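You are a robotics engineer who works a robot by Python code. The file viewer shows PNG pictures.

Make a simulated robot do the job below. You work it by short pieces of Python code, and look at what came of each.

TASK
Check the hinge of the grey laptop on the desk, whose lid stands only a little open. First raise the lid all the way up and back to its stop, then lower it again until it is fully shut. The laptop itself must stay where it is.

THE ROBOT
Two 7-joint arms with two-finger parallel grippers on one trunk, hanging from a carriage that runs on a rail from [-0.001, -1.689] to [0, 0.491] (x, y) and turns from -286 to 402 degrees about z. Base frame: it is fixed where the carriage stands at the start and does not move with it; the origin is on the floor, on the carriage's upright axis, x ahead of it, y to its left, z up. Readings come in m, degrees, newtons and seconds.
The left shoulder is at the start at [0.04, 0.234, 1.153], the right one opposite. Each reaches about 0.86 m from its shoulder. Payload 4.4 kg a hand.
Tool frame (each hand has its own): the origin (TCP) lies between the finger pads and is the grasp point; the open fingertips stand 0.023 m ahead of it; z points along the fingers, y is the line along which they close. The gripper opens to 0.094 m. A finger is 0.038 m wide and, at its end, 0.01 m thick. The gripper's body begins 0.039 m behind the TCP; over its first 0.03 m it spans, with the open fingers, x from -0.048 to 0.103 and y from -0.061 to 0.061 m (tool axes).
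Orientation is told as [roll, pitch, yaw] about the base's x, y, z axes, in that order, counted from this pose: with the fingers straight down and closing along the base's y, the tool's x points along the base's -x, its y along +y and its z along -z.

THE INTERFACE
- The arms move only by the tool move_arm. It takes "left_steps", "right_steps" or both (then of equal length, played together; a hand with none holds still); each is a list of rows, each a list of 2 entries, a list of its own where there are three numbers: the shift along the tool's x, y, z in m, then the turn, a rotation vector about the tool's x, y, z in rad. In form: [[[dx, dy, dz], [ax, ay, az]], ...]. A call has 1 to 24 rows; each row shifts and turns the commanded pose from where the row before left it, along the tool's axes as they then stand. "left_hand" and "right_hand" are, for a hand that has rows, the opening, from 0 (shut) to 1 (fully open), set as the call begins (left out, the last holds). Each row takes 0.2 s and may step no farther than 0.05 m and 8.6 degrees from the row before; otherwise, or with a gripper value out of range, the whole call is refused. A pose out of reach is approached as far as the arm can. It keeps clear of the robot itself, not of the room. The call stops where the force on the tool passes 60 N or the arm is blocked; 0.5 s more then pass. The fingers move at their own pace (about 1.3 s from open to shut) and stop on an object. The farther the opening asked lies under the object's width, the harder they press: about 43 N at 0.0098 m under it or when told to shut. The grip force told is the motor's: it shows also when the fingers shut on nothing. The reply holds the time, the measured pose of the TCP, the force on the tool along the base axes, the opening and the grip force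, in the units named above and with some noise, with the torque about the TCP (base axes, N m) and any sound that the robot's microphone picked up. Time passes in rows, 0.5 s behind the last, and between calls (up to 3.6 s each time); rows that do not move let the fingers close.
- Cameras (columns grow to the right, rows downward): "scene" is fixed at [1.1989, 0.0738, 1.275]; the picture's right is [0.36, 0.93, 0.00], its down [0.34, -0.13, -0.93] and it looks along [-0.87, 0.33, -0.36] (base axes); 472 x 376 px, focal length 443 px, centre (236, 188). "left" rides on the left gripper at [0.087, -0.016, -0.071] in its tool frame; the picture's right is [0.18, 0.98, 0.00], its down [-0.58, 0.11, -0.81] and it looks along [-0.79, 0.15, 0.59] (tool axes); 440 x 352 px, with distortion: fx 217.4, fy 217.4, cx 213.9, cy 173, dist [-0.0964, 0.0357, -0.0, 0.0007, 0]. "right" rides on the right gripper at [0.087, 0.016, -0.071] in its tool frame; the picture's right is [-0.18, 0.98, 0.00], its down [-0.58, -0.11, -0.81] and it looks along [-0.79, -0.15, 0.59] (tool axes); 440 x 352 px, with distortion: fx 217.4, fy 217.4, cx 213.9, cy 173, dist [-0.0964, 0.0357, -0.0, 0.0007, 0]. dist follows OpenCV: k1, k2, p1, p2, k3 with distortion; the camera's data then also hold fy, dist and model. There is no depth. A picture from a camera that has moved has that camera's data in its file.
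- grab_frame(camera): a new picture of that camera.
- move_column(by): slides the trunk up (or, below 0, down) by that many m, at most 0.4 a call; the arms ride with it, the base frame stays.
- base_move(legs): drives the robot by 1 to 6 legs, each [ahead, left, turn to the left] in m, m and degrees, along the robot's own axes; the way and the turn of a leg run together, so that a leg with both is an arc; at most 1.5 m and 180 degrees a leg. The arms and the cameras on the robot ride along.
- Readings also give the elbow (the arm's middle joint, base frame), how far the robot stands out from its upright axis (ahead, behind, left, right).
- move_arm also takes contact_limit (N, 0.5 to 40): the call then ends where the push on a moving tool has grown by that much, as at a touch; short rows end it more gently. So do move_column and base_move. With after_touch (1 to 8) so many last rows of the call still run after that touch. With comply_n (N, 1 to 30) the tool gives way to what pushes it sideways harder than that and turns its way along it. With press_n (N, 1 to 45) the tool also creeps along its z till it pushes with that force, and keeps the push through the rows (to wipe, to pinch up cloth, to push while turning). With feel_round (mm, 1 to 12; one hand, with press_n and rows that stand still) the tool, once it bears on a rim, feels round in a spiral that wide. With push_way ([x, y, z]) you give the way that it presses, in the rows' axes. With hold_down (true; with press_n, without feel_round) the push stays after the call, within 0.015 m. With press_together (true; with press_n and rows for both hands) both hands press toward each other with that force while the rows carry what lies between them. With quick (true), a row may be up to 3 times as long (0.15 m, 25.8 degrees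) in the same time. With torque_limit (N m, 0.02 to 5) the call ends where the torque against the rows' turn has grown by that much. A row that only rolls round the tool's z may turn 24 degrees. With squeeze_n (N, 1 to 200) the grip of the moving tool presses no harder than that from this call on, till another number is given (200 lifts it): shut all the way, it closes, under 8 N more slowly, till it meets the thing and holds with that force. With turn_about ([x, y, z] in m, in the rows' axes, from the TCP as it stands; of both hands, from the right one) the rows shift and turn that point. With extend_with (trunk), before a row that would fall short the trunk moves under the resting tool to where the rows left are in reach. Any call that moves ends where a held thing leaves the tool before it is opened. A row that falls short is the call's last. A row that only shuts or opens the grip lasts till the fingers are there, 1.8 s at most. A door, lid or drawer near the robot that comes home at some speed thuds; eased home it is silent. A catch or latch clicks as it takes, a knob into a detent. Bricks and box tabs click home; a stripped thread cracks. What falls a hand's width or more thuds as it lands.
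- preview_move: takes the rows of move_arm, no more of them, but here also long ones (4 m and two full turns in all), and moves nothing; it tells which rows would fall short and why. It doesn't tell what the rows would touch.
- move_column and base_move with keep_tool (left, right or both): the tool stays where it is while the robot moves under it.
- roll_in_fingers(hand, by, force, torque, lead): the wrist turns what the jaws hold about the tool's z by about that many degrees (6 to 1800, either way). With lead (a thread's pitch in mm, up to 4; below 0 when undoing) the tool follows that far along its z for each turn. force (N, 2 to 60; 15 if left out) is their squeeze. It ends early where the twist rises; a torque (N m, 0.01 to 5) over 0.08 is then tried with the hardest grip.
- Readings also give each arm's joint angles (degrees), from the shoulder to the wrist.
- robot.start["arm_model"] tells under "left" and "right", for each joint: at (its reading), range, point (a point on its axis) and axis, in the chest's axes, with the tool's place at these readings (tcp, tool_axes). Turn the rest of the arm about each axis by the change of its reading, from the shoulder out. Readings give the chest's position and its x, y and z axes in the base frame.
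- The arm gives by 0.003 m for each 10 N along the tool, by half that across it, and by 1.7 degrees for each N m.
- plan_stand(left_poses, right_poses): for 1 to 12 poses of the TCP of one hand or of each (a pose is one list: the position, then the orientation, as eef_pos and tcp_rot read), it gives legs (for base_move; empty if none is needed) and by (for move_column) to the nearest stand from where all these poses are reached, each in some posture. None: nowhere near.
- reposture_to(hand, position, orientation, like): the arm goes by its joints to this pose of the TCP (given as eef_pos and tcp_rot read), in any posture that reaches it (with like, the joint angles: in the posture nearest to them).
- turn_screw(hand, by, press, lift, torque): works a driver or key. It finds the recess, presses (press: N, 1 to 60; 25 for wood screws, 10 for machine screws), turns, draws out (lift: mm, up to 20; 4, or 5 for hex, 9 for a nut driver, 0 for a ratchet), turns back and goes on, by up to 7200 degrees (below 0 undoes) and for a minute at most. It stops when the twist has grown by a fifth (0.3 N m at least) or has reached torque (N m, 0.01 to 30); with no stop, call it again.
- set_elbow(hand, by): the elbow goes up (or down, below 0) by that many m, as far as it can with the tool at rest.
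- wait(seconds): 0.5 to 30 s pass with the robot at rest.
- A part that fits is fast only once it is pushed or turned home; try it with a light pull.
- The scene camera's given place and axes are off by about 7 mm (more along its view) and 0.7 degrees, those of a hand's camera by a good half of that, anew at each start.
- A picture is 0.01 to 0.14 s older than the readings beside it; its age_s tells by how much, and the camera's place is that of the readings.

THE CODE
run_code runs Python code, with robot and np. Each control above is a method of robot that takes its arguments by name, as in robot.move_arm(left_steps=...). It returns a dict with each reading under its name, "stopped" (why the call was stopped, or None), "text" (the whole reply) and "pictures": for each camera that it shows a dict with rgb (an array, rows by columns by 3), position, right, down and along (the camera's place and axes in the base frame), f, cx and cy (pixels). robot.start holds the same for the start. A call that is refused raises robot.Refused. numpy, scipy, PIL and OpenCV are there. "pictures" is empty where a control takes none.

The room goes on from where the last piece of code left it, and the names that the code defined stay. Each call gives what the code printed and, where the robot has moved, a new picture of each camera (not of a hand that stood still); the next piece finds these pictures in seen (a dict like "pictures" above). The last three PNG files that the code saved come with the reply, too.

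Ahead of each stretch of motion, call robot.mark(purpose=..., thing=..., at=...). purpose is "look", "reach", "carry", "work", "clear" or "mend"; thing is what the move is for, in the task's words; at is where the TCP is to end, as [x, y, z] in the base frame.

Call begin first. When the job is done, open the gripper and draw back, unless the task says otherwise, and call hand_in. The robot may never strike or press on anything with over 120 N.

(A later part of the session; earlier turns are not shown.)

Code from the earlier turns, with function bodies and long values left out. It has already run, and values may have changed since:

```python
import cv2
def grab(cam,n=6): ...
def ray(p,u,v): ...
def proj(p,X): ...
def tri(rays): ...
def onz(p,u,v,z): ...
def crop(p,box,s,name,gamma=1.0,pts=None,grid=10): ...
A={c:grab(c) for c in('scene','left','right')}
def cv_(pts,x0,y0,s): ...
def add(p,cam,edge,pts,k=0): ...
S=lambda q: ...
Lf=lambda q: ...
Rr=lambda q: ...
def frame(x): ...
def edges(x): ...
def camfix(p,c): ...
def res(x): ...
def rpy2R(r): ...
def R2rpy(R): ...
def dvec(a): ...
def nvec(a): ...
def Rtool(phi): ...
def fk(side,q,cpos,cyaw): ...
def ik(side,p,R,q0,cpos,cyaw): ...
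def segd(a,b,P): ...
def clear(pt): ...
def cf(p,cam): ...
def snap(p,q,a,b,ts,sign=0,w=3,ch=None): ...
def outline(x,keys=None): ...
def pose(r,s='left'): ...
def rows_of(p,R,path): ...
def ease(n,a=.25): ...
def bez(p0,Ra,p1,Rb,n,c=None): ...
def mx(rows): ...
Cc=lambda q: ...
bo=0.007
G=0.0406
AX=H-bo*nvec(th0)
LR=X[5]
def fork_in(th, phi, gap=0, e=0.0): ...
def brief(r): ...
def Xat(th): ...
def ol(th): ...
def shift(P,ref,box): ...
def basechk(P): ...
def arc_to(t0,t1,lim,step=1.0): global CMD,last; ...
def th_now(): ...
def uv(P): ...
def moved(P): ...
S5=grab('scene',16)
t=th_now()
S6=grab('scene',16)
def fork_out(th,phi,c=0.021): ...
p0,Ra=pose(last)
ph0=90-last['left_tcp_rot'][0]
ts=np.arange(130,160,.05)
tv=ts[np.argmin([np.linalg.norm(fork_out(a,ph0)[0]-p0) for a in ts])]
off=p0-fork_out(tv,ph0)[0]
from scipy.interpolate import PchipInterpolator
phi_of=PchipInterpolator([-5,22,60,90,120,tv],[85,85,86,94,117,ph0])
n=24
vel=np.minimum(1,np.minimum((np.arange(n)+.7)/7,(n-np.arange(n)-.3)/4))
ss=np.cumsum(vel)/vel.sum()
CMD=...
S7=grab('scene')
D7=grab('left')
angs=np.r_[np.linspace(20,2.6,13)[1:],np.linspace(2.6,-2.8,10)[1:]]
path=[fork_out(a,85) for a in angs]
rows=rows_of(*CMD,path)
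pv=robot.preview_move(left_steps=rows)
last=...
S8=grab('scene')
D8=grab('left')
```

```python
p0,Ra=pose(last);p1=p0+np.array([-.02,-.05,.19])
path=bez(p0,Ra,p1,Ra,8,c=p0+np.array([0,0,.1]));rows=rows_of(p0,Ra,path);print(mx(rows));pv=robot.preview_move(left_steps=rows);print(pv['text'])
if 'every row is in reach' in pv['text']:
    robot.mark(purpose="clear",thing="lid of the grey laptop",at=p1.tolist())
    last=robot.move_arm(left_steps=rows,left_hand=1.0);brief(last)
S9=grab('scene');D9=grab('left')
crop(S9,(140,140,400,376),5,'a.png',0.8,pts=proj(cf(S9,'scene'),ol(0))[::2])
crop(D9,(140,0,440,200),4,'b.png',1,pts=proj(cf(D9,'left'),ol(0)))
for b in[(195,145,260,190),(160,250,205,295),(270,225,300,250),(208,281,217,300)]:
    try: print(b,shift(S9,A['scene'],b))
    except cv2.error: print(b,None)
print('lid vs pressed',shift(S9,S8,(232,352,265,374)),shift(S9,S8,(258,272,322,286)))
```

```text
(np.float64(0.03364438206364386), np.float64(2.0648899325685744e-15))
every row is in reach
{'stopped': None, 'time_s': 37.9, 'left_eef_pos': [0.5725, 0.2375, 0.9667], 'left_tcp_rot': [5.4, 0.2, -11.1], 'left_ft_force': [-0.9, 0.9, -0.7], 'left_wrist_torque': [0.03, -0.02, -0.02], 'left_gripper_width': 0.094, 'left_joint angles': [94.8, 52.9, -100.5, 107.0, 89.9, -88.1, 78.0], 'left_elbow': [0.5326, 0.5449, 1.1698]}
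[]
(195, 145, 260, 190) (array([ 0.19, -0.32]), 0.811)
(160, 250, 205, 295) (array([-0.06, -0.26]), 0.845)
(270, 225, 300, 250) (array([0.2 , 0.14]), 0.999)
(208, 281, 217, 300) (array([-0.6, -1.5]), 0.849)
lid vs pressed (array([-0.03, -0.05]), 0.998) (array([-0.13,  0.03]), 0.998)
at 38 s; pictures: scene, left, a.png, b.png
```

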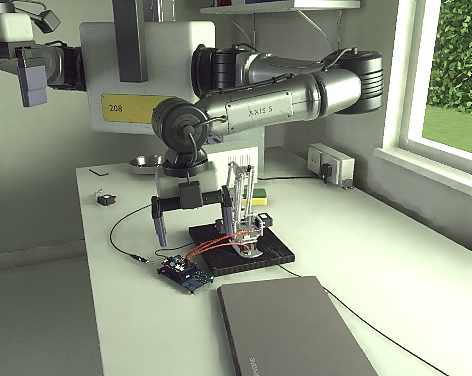

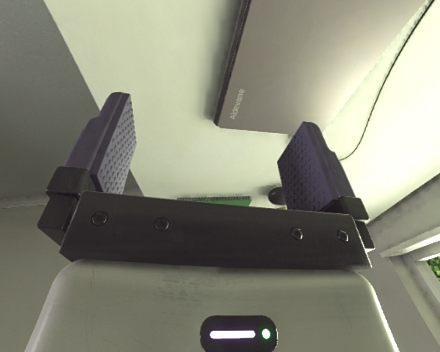

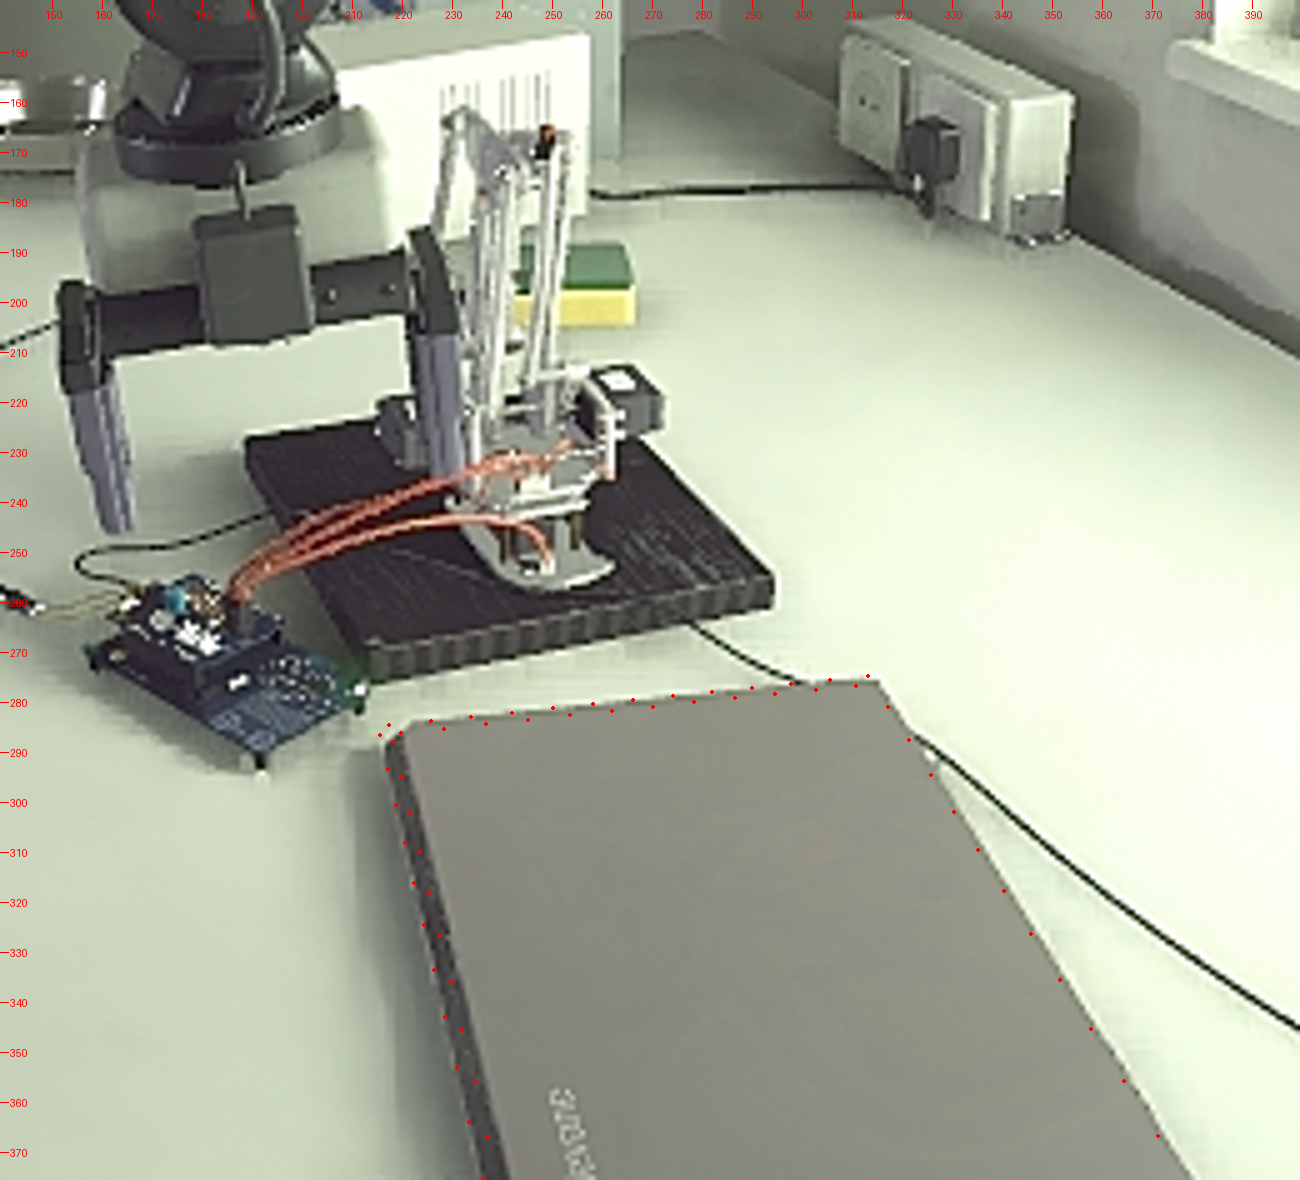

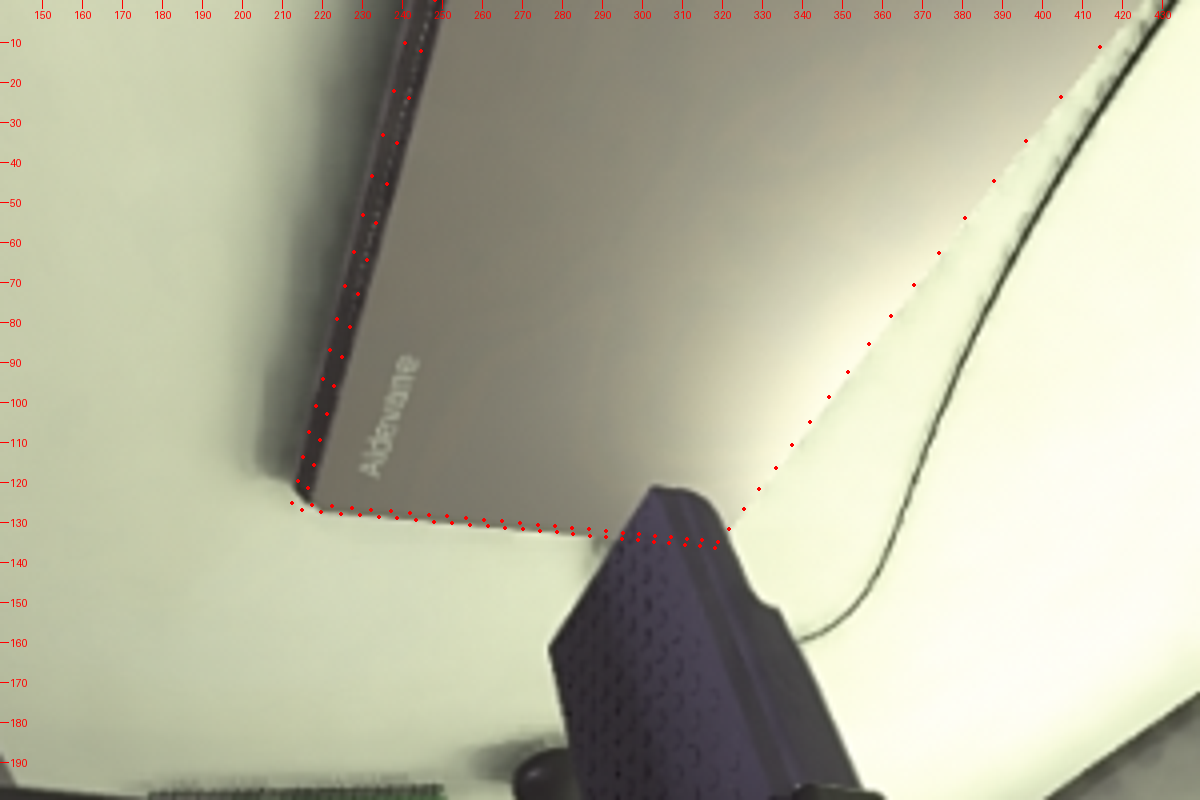

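Request:
hand_in()

```text
Handed in.
```

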